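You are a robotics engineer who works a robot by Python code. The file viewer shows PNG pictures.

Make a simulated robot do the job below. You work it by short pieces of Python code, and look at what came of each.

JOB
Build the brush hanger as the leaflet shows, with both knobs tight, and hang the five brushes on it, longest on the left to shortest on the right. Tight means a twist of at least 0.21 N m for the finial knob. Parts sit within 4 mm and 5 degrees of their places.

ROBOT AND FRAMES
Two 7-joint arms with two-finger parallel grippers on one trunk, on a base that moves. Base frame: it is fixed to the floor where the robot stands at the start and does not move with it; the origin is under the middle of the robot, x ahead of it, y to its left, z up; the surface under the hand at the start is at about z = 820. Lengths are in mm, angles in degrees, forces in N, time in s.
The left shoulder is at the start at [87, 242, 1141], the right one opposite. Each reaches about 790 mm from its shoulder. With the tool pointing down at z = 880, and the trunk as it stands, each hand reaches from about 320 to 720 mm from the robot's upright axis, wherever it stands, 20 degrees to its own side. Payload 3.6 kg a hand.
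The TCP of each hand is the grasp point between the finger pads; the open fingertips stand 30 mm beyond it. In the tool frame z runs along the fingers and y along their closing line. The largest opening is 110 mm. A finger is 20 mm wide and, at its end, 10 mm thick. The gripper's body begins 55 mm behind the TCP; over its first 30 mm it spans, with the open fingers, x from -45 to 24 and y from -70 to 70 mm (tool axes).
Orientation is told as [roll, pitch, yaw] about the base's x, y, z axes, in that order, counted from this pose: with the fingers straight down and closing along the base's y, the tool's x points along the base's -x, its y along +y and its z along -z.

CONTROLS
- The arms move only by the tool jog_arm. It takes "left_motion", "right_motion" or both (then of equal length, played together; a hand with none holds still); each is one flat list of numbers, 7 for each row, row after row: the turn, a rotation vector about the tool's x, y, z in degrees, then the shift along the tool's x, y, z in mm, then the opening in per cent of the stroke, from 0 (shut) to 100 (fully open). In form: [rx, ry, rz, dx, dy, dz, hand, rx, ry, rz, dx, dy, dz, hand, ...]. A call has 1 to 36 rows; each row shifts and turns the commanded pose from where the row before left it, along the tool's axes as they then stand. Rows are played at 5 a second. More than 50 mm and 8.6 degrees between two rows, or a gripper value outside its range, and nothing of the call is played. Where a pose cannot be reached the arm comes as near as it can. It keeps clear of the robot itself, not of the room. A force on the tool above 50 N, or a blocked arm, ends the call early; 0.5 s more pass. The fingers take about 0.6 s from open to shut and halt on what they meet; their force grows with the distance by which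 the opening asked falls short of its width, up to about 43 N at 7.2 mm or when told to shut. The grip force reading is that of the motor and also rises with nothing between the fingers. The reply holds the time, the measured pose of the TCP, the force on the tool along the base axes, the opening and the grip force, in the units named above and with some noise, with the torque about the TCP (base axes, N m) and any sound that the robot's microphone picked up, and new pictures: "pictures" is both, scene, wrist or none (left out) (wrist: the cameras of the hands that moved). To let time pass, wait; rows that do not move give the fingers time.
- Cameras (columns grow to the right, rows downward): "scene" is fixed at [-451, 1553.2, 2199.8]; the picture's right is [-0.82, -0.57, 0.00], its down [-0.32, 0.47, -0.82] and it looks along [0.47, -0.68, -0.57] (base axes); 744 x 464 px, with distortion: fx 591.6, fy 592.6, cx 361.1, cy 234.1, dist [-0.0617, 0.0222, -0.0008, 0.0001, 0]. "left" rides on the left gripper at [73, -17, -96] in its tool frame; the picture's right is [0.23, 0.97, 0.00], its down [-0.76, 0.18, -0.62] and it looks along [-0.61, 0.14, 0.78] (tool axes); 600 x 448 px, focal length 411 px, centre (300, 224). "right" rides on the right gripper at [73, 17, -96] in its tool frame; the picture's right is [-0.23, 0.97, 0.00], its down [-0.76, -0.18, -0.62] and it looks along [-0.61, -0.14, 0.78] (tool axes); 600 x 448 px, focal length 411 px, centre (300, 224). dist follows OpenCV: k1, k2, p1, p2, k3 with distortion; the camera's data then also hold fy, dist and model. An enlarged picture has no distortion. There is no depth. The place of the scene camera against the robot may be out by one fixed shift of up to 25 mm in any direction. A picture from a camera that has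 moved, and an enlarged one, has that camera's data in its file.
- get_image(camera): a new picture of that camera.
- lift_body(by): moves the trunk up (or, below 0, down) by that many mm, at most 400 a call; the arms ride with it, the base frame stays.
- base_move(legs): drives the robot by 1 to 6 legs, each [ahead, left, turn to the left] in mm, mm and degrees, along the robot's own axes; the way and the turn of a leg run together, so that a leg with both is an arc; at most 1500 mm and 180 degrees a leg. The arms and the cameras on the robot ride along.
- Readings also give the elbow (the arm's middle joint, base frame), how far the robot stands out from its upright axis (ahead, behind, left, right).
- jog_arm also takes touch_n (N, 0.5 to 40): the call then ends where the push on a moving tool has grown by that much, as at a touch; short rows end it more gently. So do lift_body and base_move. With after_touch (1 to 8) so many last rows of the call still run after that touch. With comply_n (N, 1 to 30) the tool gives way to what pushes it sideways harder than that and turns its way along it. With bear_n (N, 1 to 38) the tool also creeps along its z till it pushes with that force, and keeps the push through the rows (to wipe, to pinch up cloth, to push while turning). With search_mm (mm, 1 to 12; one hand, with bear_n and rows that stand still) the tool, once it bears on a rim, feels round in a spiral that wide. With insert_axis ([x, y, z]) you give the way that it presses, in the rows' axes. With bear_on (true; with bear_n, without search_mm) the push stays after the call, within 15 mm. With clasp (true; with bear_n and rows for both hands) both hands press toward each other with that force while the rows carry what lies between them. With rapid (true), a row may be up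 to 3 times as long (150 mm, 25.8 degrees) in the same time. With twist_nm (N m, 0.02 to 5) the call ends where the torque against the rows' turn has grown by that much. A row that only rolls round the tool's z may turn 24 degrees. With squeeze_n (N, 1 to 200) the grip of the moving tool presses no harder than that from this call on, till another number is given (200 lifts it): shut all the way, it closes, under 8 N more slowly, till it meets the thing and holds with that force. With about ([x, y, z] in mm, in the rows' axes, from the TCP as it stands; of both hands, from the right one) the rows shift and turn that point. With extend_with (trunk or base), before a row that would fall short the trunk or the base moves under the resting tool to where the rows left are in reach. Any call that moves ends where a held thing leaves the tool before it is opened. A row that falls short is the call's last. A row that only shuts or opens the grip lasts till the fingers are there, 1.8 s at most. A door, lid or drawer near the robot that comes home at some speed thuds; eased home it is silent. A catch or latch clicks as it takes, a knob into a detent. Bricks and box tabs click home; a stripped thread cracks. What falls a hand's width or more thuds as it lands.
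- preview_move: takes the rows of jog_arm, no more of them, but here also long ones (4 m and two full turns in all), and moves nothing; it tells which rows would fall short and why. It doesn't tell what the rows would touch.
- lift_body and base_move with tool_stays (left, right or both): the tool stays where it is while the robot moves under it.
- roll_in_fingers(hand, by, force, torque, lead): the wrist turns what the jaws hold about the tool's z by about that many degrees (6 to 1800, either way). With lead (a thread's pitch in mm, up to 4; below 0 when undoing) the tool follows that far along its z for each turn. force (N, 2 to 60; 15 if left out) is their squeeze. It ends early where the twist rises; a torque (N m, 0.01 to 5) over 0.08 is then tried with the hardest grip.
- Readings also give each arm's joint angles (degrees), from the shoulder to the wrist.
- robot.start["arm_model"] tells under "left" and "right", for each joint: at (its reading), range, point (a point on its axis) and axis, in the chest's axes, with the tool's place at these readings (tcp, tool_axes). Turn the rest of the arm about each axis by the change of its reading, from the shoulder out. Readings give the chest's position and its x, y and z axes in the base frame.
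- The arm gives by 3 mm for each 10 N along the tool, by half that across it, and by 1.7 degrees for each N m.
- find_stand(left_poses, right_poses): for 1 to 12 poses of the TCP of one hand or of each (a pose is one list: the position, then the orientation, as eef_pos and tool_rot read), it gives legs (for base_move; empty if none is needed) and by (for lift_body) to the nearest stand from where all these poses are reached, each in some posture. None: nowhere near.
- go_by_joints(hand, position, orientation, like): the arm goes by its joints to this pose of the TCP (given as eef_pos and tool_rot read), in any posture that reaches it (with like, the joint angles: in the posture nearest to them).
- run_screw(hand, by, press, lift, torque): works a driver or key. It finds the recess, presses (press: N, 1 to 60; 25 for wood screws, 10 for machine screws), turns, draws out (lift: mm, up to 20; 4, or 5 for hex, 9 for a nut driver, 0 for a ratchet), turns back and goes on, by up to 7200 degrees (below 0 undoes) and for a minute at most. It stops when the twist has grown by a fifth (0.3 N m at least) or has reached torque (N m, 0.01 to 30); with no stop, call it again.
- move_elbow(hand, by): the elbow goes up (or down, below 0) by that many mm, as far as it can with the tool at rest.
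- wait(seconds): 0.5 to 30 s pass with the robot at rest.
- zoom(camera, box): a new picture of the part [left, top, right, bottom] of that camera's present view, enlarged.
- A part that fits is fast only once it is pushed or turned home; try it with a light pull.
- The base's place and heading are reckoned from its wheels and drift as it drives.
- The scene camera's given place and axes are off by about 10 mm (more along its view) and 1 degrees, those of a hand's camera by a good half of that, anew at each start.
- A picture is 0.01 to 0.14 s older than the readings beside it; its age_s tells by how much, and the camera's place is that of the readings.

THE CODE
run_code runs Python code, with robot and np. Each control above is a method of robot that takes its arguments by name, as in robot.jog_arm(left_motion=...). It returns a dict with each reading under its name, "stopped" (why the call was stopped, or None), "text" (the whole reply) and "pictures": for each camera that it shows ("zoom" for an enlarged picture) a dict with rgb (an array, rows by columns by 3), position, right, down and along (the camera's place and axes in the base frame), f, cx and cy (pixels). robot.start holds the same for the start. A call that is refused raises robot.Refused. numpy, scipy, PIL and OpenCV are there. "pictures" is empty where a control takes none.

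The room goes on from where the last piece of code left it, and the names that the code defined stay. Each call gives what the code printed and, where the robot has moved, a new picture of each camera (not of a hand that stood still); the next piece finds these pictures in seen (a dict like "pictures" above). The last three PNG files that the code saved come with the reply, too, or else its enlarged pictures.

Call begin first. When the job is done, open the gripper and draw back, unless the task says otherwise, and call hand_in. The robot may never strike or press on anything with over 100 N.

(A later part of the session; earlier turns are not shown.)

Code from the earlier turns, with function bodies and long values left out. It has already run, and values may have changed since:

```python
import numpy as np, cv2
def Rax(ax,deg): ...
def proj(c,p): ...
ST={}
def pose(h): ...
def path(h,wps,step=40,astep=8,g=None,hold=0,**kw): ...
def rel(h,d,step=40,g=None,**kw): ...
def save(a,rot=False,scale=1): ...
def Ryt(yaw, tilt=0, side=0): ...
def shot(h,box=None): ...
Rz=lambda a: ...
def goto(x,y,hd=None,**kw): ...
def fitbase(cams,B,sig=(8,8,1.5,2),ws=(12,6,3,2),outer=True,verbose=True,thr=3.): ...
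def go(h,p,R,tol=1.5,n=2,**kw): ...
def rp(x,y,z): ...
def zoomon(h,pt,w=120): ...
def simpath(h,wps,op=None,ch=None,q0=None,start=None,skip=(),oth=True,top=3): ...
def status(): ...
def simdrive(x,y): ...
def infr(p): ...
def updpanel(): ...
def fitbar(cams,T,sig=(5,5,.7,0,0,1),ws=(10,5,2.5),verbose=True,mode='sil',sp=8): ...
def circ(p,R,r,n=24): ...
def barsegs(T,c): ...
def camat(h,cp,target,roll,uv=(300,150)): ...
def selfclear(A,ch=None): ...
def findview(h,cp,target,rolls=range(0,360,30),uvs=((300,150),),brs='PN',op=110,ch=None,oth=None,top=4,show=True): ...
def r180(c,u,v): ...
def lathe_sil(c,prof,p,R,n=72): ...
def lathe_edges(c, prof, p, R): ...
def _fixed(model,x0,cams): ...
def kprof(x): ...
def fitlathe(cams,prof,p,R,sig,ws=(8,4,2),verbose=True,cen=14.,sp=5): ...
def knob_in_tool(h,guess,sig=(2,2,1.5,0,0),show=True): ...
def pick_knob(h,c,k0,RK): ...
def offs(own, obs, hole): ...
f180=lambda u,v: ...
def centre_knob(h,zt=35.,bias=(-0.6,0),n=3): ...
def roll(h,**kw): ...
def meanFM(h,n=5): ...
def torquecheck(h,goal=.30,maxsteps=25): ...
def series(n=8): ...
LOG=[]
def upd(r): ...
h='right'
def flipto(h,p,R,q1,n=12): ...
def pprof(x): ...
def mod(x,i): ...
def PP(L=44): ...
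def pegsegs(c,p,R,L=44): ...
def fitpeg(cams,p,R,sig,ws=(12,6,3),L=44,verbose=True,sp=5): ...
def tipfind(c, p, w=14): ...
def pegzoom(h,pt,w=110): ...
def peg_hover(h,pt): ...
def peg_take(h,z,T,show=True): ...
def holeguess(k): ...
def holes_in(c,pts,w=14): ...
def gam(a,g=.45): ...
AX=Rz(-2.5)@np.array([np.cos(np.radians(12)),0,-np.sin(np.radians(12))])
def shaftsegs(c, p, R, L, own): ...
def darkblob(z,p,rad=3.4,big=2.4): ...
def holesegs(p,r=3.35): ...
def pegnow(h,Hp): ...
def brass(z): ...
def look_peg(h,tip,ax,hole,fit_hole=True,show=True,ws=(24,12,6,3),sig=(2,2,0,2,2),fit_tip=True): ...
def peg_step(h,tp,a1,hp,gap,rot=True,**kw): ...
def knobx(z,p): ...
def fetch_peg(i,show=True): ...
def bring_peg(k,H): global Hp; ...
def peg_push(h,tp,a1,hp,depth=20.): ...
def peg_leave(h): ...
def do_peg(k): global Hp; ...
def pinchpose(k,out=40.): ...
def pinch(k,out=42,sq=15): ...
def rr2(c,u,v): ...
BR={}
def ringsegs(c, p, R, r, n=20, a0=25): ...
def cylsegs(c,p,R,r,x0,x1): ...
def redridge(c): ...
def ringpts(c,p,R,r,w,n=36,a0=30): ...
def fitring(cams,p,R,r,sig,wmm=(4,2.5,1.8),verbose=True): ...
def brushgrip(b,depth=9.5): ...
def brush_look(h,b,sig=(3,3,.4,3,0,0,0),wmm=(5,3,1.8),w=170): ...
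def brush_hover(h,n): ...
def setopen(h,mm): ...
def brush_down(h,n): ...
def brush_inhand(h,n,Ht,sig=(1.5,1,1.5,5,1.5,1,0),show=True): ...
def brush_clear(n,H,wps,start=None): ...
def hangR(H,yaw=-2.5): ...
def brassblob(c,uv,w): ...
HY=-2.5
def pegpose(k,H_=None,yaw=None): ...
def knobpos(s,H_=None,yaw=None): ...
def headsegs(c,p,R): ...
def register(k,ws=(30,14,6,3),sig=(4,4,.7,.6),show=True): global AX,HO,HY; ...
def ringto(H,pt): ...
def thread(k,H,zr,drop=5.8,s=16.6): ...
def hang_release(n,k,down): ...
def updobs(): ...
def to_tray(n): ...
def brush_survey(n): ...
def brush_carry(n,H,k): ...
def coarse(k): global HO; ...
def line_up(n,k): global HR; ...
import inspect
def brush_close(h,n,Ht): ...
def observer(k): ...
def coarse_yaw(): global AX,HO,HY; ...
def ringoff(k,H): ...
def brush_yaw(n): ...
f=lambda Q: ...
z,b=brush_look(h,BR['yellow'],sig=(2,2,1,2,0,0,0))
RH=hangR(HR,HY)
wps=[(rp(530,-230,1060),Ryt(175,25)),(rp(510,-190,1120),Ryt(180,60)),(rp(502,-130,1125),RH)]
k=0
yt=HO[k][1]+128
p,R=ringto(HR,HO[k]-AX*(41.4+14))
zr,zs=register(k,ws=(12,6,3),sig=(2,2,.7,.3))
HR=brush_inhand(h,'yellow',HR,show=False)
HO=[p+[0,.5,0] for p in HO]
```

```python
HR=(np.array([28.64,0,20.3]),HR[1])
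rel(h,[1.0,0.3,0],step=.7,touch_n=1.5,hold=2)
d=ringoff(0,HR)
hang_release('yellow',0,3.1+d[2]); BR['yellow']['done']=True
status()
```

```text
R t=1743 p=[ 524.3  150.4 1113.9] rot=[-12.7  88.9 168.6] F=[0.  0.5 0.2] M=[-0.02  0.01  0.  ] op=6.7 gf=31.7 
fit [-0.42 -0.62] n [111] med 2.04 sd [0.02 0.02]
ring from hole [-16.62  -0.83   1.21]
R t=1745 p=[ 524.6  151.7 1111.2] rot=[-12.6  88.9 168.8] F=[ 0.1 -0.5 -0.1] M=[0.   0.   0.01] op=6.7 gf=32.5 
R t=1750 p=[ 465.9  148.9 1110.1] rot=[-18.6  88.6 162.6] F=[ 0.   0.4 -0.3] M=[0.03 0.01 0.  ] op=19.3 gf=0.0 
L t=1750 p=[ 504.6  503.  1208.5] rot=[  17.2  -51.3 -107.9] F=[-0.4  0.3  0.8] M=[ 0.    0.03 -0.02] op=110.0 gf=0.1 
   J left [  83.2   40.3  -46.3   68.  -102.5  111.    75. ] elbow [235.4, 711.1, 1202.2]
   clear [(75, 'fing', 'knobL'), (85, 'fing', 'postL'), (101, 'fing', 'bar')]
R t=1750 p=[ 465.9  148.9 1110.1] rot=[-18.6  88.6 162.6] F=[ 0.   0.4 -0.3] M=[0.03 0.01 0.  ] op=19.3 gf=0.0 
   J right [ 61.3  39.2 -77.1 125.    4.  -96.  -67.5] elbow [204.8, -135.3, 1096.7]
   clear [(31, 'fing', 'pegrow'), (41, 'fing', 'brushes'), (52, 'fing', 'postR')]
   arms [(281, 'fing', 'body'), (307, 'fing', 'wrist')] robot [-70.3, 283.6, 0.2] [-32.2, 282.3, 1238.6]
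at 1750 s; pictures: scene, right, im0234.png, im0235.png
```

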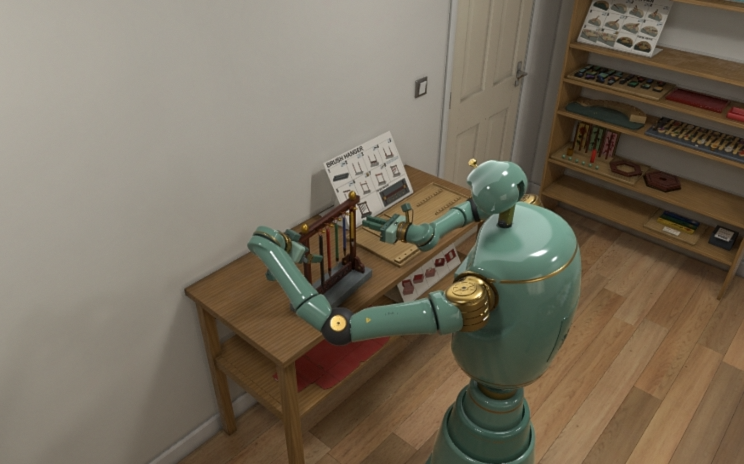

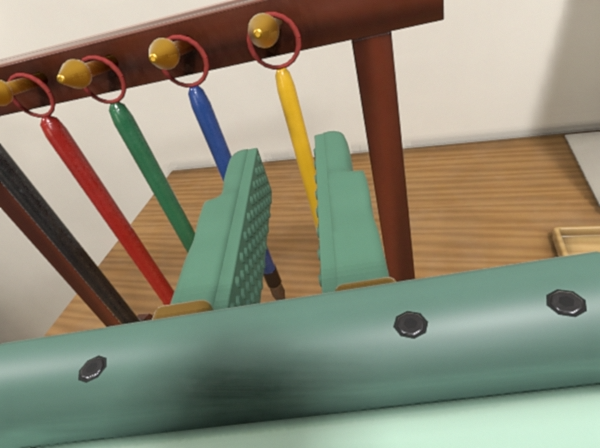

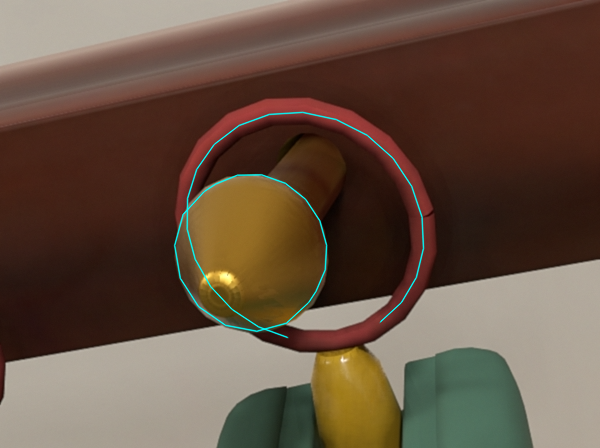

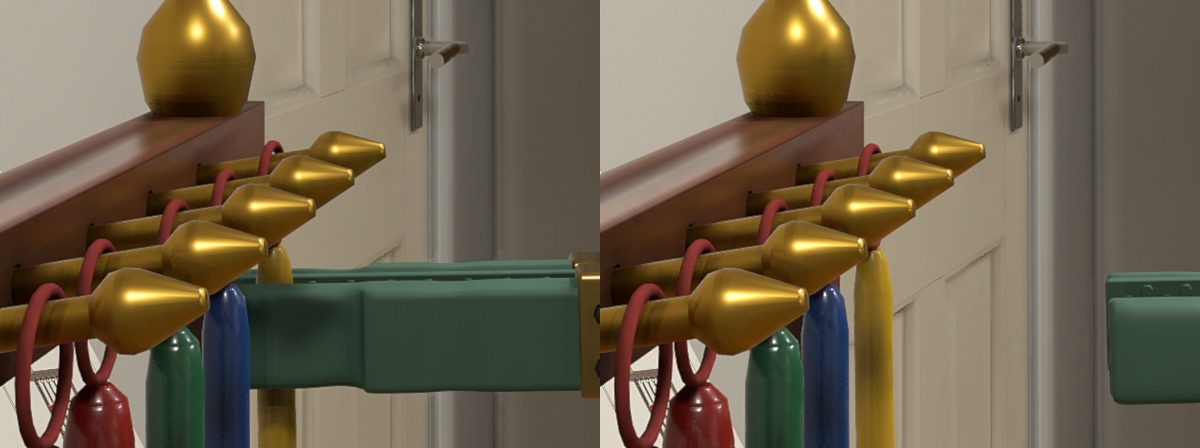

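```python
updobs()
V=camat('left',np.array([540,740,1130.]),HO[2]+[0,0,-150],0,(300,140)); simpath('left',[V],op=110)
V2=camat('left',rp(370,500,1160),rp(410,100,1060),0,(300,150)); simpath('left',[V2],op=110)
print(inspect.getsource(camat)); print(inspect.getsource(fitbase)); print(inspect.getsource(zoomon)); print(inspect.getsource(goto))
```

```text
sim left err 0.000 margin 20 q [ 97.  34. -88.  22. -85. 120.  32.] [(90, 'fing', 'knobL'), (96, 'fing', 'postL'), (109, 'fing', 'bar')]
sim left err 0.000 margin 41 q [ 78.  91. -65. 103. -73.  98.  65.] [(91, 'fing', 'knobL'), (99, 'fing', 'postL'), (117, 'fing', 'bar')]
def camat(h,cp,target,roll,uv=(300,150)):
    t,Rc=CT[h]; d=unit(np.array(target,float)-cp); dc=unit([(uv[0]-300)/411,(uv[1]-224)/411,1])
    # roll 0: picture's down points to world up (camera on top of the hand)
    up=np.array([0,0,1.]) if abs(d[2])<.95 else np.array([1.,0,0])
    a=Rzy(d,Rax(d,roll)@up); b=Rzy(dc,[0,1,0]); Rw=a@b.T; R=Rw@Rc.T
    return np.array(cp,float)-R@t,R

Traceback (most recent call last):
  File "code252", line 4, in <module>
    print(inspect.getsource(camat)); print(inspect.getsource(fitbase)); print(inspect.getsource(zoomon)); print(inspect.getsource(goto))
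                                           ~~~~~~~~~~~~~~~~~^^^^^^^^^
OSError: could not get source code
at 1750 s; pictures: none, as the robot has not moved
```

```python
p,R=pose(h); path(h,[(p+[-35,-10,10],R)],quiet=True); setopen(h,110)
V=camat('left',np.array([560,740,1150.]),HO[2]+[0,0,-150],0,(300,135)); simpath('left',[V],op=110); path('left',[V],hold=2,quiet=True,touch_n=4)
c=shot('left'); z=zoomon('left',HO[4]+[10,40,-150],560)[1]; save(z['rgb'][::-1,::-1]); status()
```

```text
sim left err 0.086 margin 20 q [ 104.   33. -108.   25.  -65.  115.   32.] [(94, 'fing', 'knobL'), (100, 'fing', 'postL'), (111, 'fing', 'bar')]
Traceback (most recent call last):
  File "code253", line 2, in <module>
    V=camat('left',np.array([560,740,1150.]),HO[2]+[0,0,-150],0,(300,135)); simpath('left',[V],op=110); path('left',[V],hold=2,quiet=True,touch_n=4)
                                                                                                        ~~~~^^^^^^^^^^^^^^^^^^^^^^^^^^^^^^^^^^^^^^^^
Short: left hand would fall short: row 4 (row 4: the arm is stretched; short by 24.0 mm and 1.0 degrees; the last pose is in reach with the trunk moved by -100.0 mm; with extend_with the robot looks for a place from which the rows are in reach)
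at 1752 s; pictures: scene, right
```

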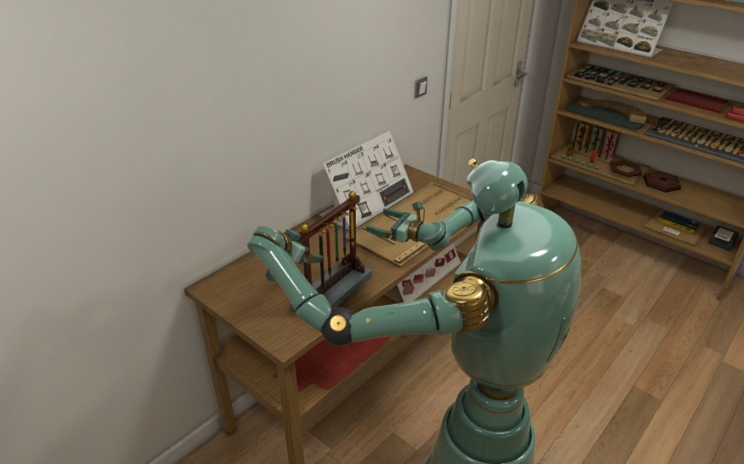

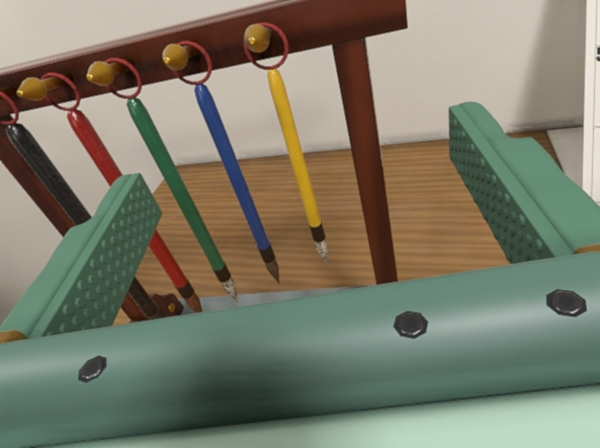

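```python
assert simdrive(-80,430)>40; goto(-80,430)
V=camat('left',np.array([560,760,1130.]),HO[2]+[0,0,-150],0,(300,135)); simpath('left',[V],op=110); path('left',[V],hold=2,quiet=True,touch_n=4)
c=shot('left'); z=zoomon('left',HO[4]+[10,40,-150],560)[1]; save(z['rgb'][::-1,::-1]); status()
```

```text
simdrive [(63, 'right', 'fing', 'pegrow'), (75, 'left', 'fing', 'knobL'), (79, 'right', 'fing', 'brushes')]
drive [-80.0, 425.6, -0.3] None t 1753.5
sim left err 0.000 margin 31 q [ 95.  27. -81.  33. -83. 105.  51.] [(208, 'fing', 'knobL'), (209, 'fing', 'postL'), (215, 'fing', 'bar')]
L t=1758 p=[ 561.2  640.  1124. ] rot=[  14.7  -46.7 -108.7] F=[-0.8  0.5  1.4] M=[ 0.   -0.01  0.03] op=110.0 gf=0.0 
   J left [  88.2   25.6  -57.7   35.4 -106.7  112.4   51.6] elbow [269.3, 780.0, 1213.0]
   clear [(210, 'fing', 'knobL'), (211, 'fing', 'postL'), (216, 'fing', 'bar')]
R t=1758 p=[ 422.7  285.  1119.9] rot=[-16.3  88.4 164.9] F=[-0.2 -0.1 -0.6] M=[0.01 0.02 0.  ] op=110.0 gf=0.0 
   J right [  59.4   42.1  -76.3  133.4    6.4 -102.2  -67.1] elbow [181.7, -1.8, 1091.1]
   clear [(73, 'fing', 'pegrow'), (90, 'fing', 'brushes'), (106, 'fing', 'knobL')]
   arms [(273, 'fing', 'fing'), (289, 'fing', 'body')] robot [-80.0, 425.2, -0.3] [-39.7, 427.2, 1239.3]
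at 1758 s; pictures: scene, right, left, im0236.png
```

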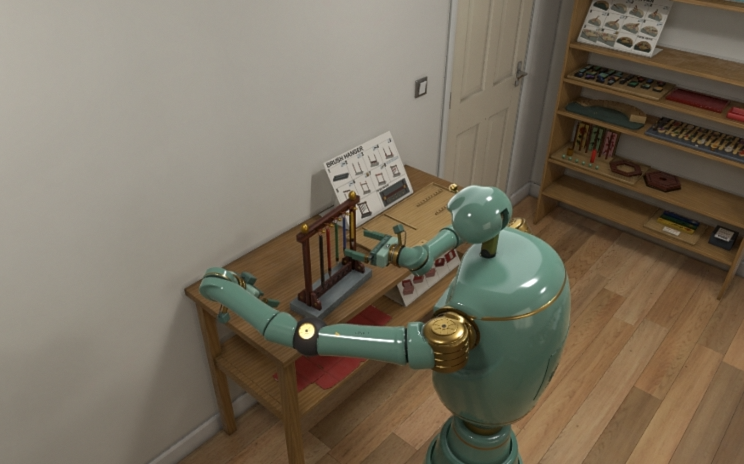

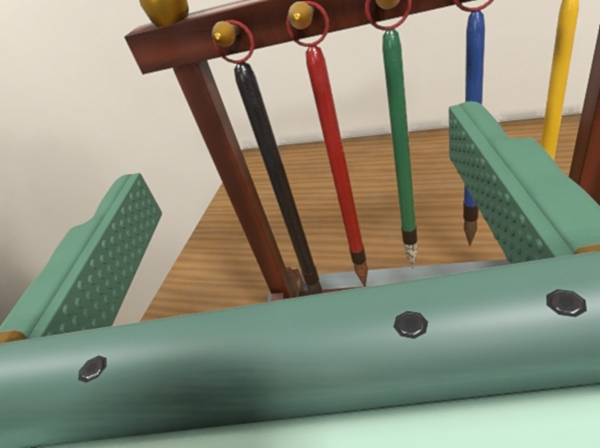

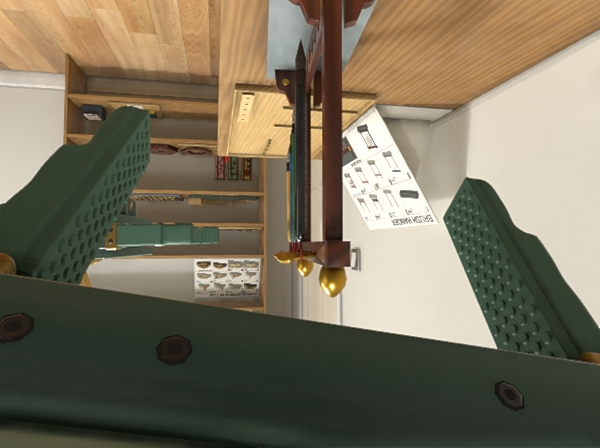

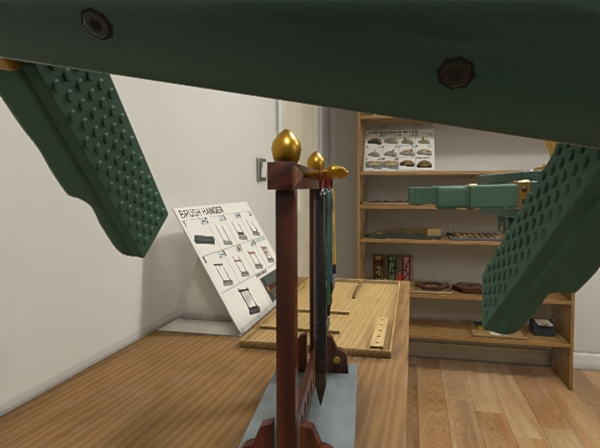

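```python
V=camat('left',np.array([575,770,1120.]),HO[2]+[0,0,-200],0,(300,125)); simpath('left',[V],op=110); path('left',[V],hold=2,quiet=True,touch_n=4)
z1=zoomon('left',HO[4]+[5,20,-130],300)[1]; z2=zoomon('left',HO[4]+[0,20,0],110)[1]; z3=zoomon('left',HO[4]+[12,41,-255],170)[1]
# rectified view in the plane through the left post
def rect(c,o,u,v,W,Hh,s):
    a,b=np.meshgrid(np.arange(W)-W/2,np.arange(Hh)-Hh/2); Q=o+(a.reshape(-1,1)*u+b.reshape(-1,1)*v)/s
    q=proj(c,Q).reshape(Hh,W,2).astype(np.float32); return cv2.remap(c['rgb'],q[...,0],q[...,1],cv2.INTER_CUBIC)
ex=Rz(HY)@np.array([1.,0,0]); im=rect(z1,HO[4]+[0,20,-125],-ex,np.array([0,0,-1.]),400,896,3.)
g=im.astype(float)
for row in(150,300,450,600,700):
    L=g[row-4:row+5].mean(0); d=np.linalg.norm(np.diff(L,axis=0),axis=1); pk=[i for i in range(100,300) if d[i]==d[i-3:i+4].max() and d[i]>9]; print(row,pk)
save(np.hstack([im,np.vstack([z2['rgb'][::-1,::-1],z3['rgb'][::-1,::-1]])]))
```

```text
sim left err 0.014 margin 5 q [ 96.  15. -82.   7. -92. 118.  32.] [(220, 'fing', 'postL'), (222, 'fing', 'knobL'), (225, 'fing', 'bar')]
L t=1760 p=[ 571.3  646.2 1110.2] rot=[  14.1  -45.2 -109.5] F=[-0.8 -0.6  0. ] M=[0.03 0.   0.01] op=110.0 gf=0.1 
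   > left hand out of reach, approached as far as the arm can: row 1 (row 1: the arm is stretched; short by 3.0 mm and 0.0 degrees)
150 [119, 175, 181, 202, 228, 258, 263, 271, 277]
300 [118, 174, 181, 190, 202, 230, 239, 257, 261, 266, 271, 279]
450 [103, 118, 175, 181, 202, 227, 262, 271]
600 [118, 174, 181, 192, 201, 208, 227, 263]
700 [117, 174, 198, 207, 211, 221, 231, 258]
at 1760 s; pictures: scene, left, im0237.png
```

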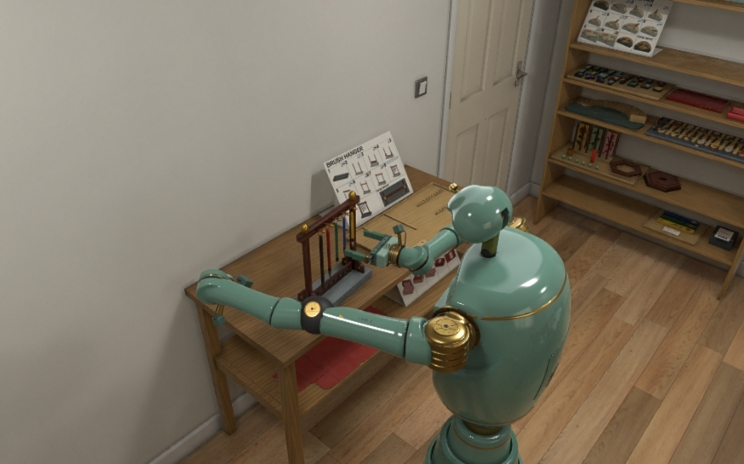

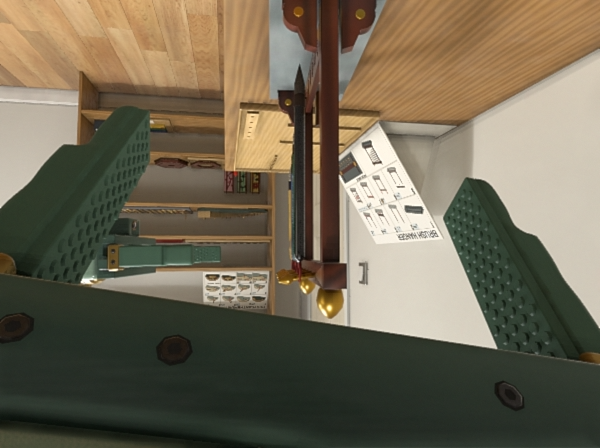

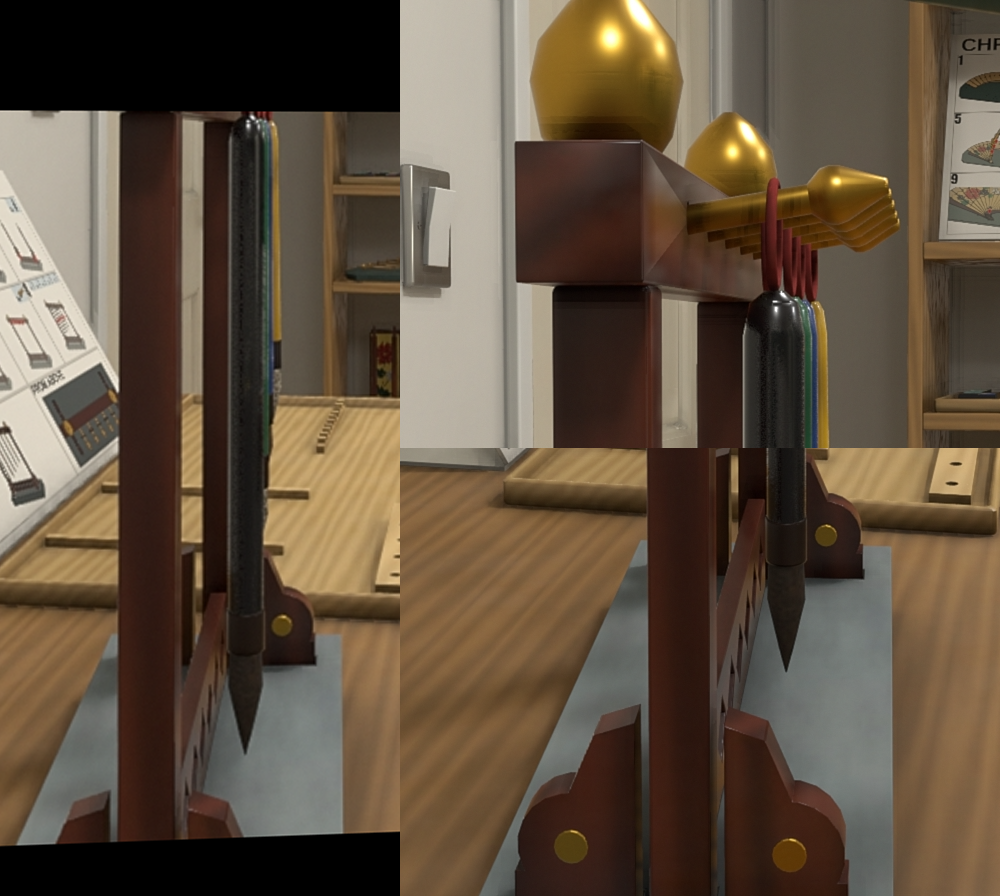

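```python
V2=camat('left',rp(370,470,1160),rp(410,100,1060),0,(300,150)); simpath('left',[V2],op=110); path('left',[V2],quiet=True)
assert simdrive(-330,430)>40; goto(-330,400)
VF=camat(h,HO[2]+[-480,40,40],HO[2]+[0,0,-140],0,(290,140)); simpath(h,[VF],op=110)
print(VF[0]-np.array([*ST['robot x, y, heading'][:2],0]))
```

```text
sim left err 0.000 margin 35 q [ 80.  89. -66. 109. -73.  92.  73.] [(226, 'fing', 'postL'), (227, 'fing', 'knobL'), (233, 'fing', 'bar')]
simdrive [(72, 'right', 'fing', 'pegrow'), (90, 'right', 'fing', 'brushes'), (106, 'right', 'fing', 'knobL')]
drive [-332.7, 404.8, -0.8] None t 1764.5
sim right err 0.000 margin 3 q [  49.  -20.   -8.  112.   40. -152.   51.] [(277, 'fing', 'pegrow'), (296, 'fing', 'brushes'), (305, 'fing', 'knobR')]
[ 541.45 -137.31 1160.54]
at 1764 s; pictures: scene, right, left
```

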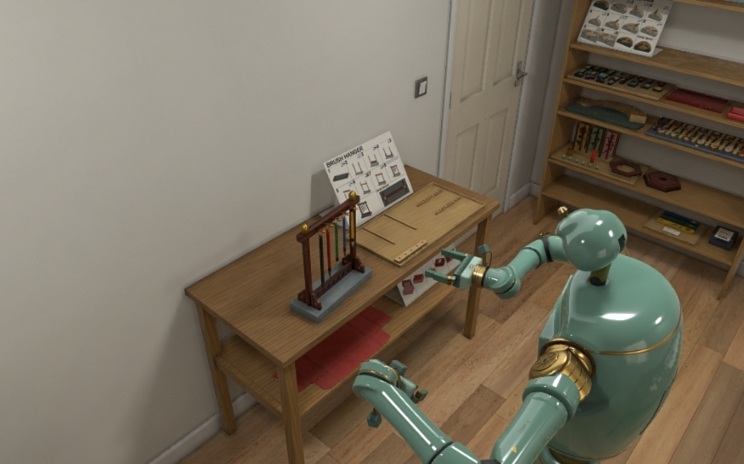

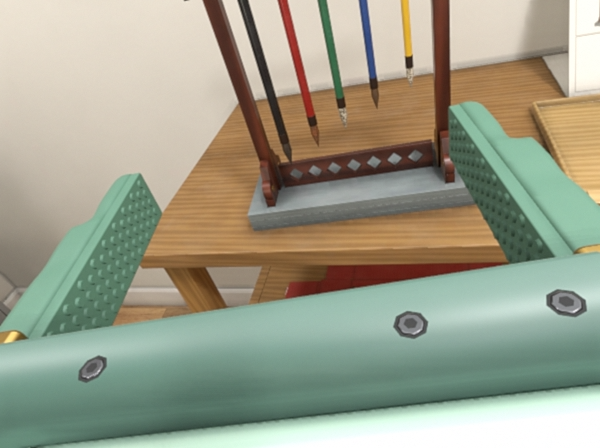

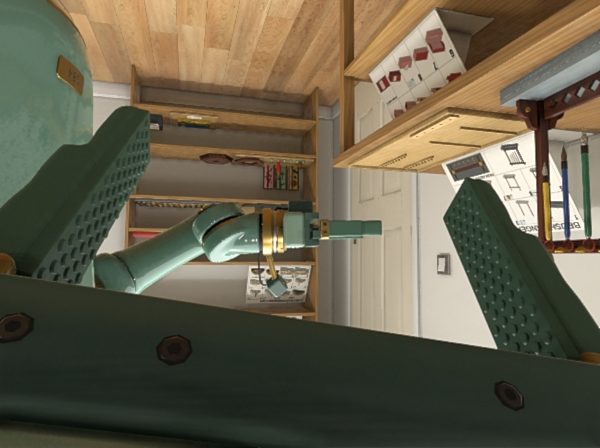

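```python
p,R=pose(h); R2=Rax(np.array([0,1.,0]),-20)@R; W=[(p+[20,-10,20],R2)]; simpath(h,W,op=110); path(h,W,hold=2,quiet=True)
r=robot.wait(seconds=3); print(r['text'][:400])
z=zoomon(h,HO[2]+[0,0,-135],330)[1]; ey=Rz(HY)@np.array([0,1.,0])
im=rect(z,HO[2]+[-5,0,-135],-ey,np.array([0,0,-1.]),900,900,2.2); save(im)
```

```text
sim right err 0.000 margin 14 q [ 49.  41. -70. 123. -28. -84. -66.] [(304, 'fing', 'pegrow'), (322, 'fing', 'brushes'), (330, 'fing', 'knobR')]
time: 1768.5
left_eef_pos: [56.6, 744.3, 1148.0]
left_tool_rot: [13.2, -45.4, -103.8]
left_contact_force: [-0.3, 0.3, -0.3]
left_mean force: [0.03, -0.09, 0.03]
left_moment: [0.02, 0.0, 0.0]
left_opening: 110.0
left_grip_force: 0.0
left_joint angles: [50.3, 88.1, -35.9, 108.5, -74.1, 93.4, 73.1]
left_elbow: [-230.9, 954.6, 1236.2]
right_eef_pos: [185.8, 243.4, 1140.7]
right_tool_rot: [-179.0, 71.7
at 1769 s; pictures: scene, right, im0238.png
```

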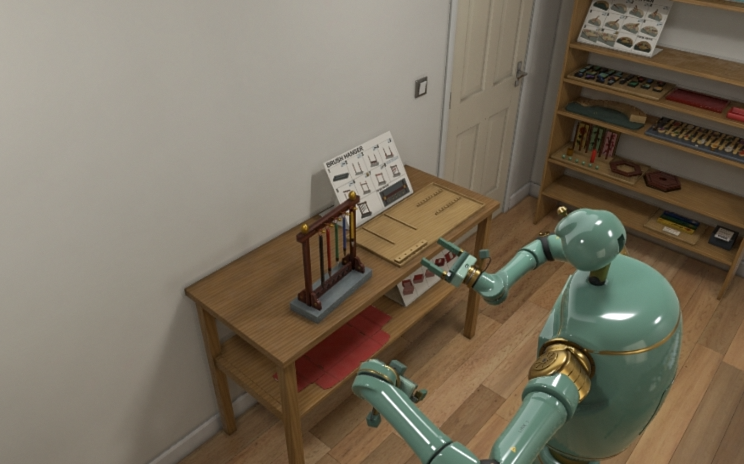

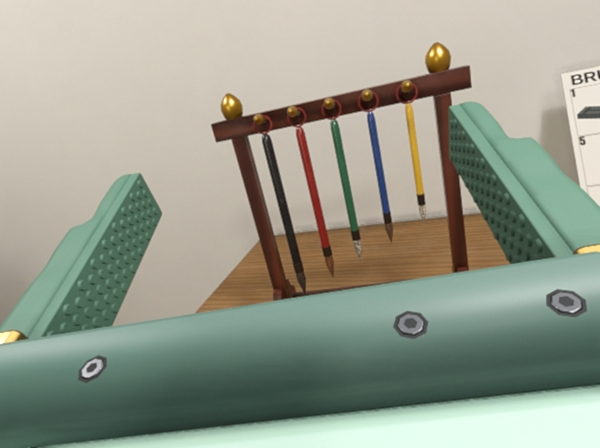

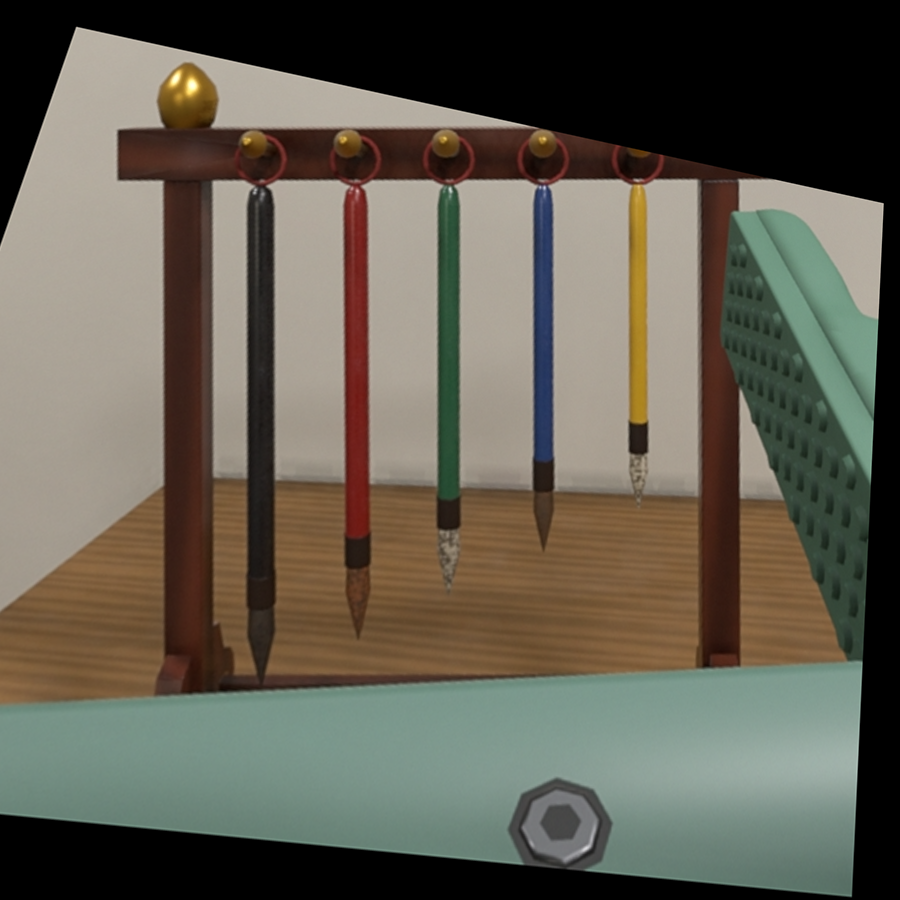

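```python
p,R=pose(h); R2=Rax(np.array([0,1.,0]),24)@R; W=[(p+[0,0,-20],R2)]; simpath(h,W,op=110); path(h,W,hold=2,quiet=True)
zb=zoomon(h,HO[2]+[5,0,-280],260)[1]; save(cv2.resize(zb['rgb'],None,fx=1.6,fy=1.6,interpolation=cv2.INTER_CUBIC))
p,R=pose(h); R3=Rz(-38)@Rax(np.array([0,1.,0]),-20)@R; W=[(p+[0,-110,0],R3)]; simpath(h,W,op=110); path(h,W,hold=2,quiet=True)
r=robot.zoom(camera='right',box=[170,40,470,264]); save(cv2.resize(r['pictures']['zoom']['rgb'],None,fx=1.7,fy=1.7,interpolation=cv2.INTER_CUBIC))
```

```text
sim right err 0.000 margin 13 q [ 52.  41. -64. 131.  10. -95. -78.] [(304, 'fing', 'pegrow'), (322, 'fing', 'brushes'), (331, 'fing', 'knobR')]
sim right err 0.000 margin 15 q [  30.   26.  -43.  115.  -33. -102.  -80.] [(269, 'fing', 'pegrow'), (287, 'fing', 'brushes'), (297, 'fing', 'knobR')]
at 1772 s; pictures: scene, right, im0239.png, im0240.png
```

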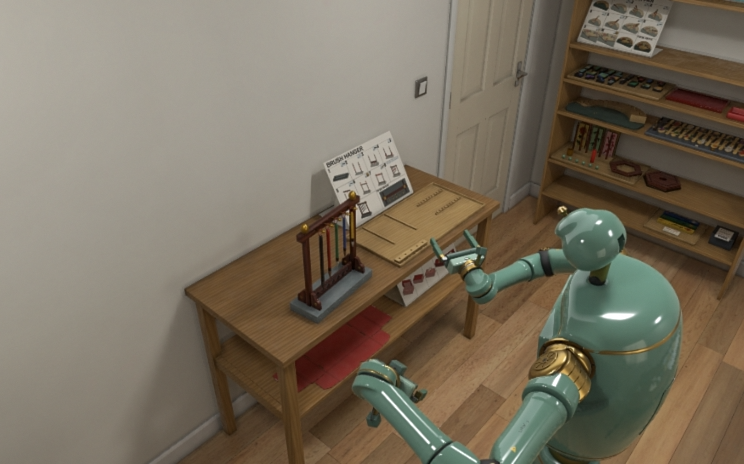

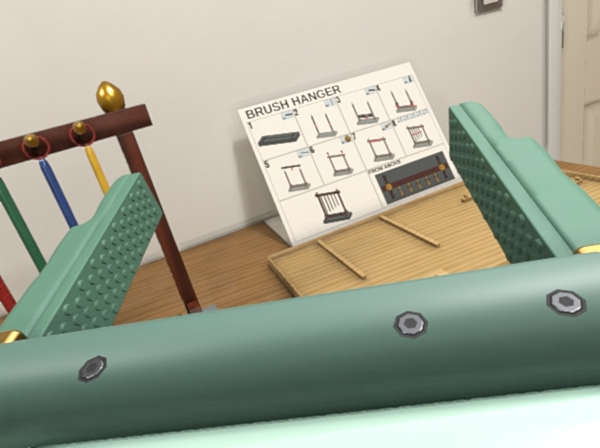

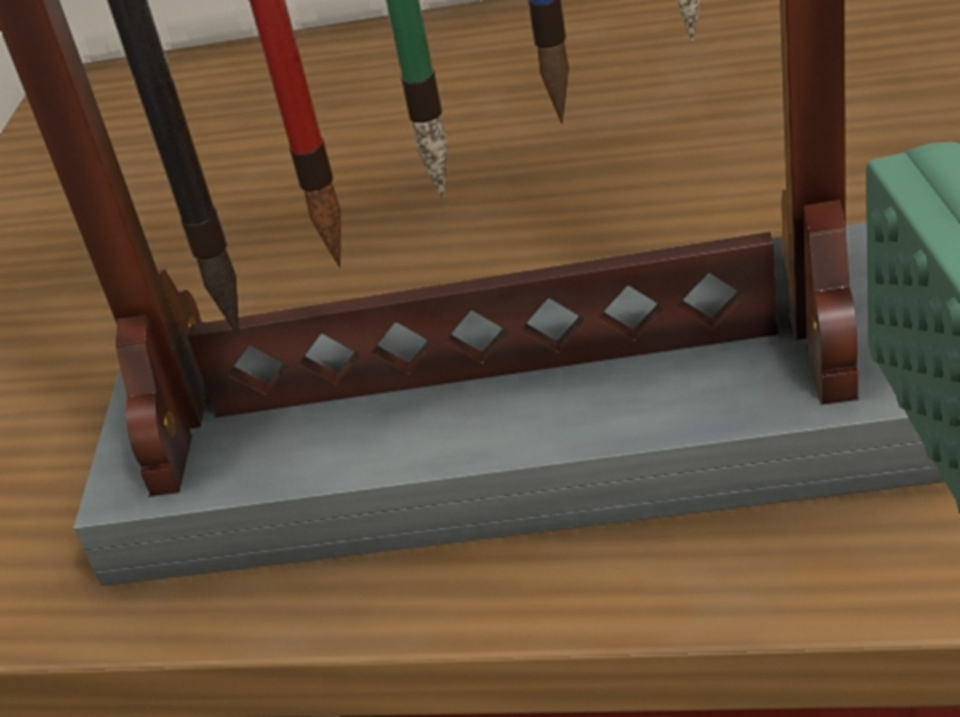

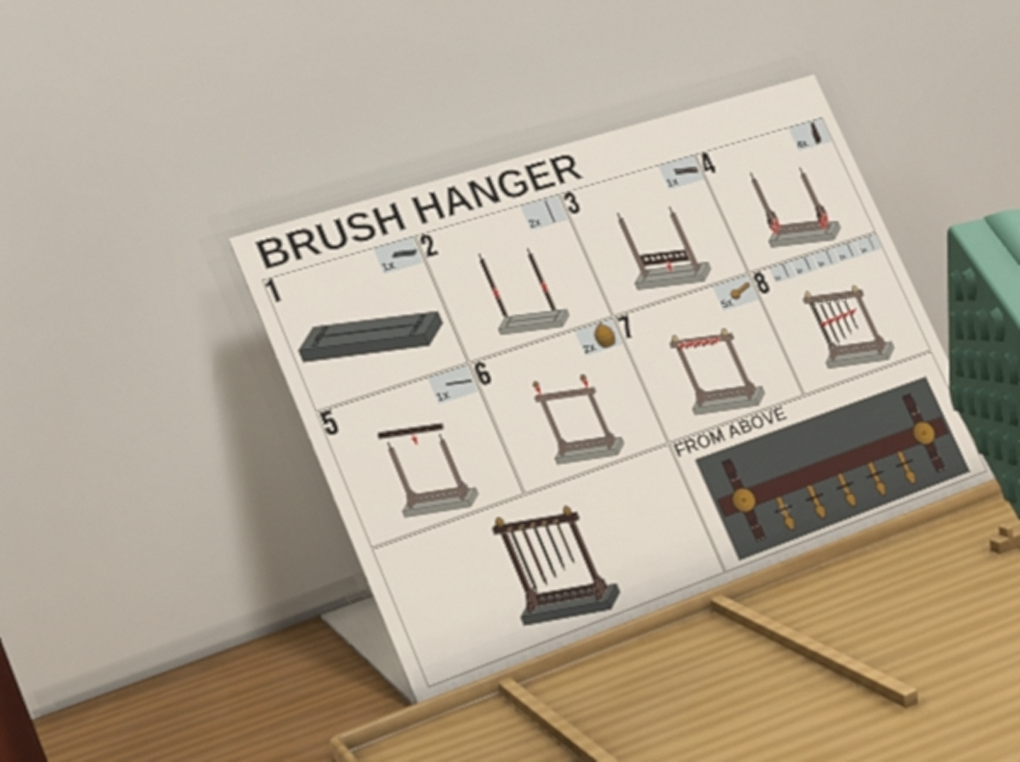

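```python
r=robot.wait(seconds=4); print(r['stopped'], r['left_opening'], r['right_opening'], [l for l in r['text'].split('\n') if 'sound' in l.lower()])
print(type(LOG),len(LOG)); print([str(x)[:160] for x in LOG if any(w in str(x).lower() for w in('thud','crack','sound'))][-10:])
r=robot.zoom(camera='scene',box=[260,120,520,330])
```

```text
None 110.0 110.0 []
<class 'list'> 1
[]
at 1776 s; pictures: scene, 2319_zoom.png
```

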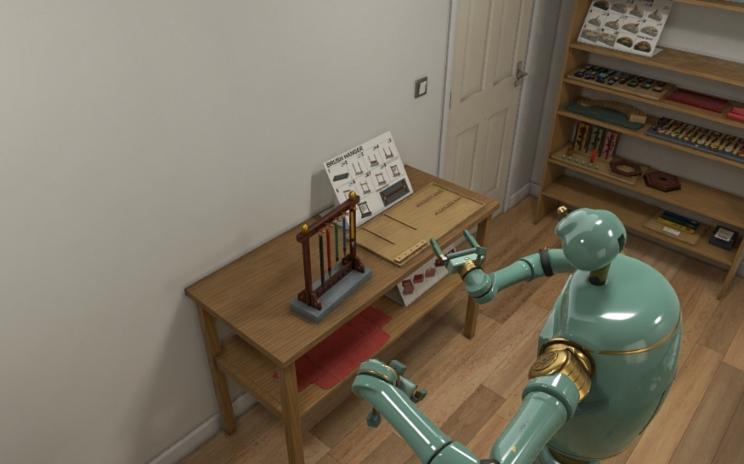

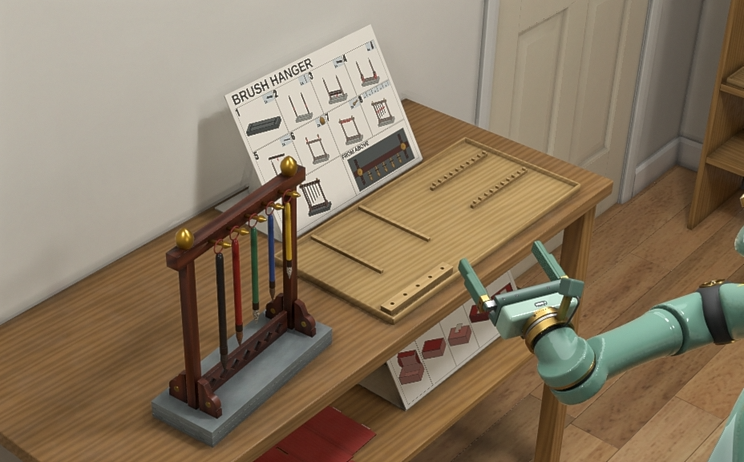

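Request:
hand_in()

```text
Handed in.
```

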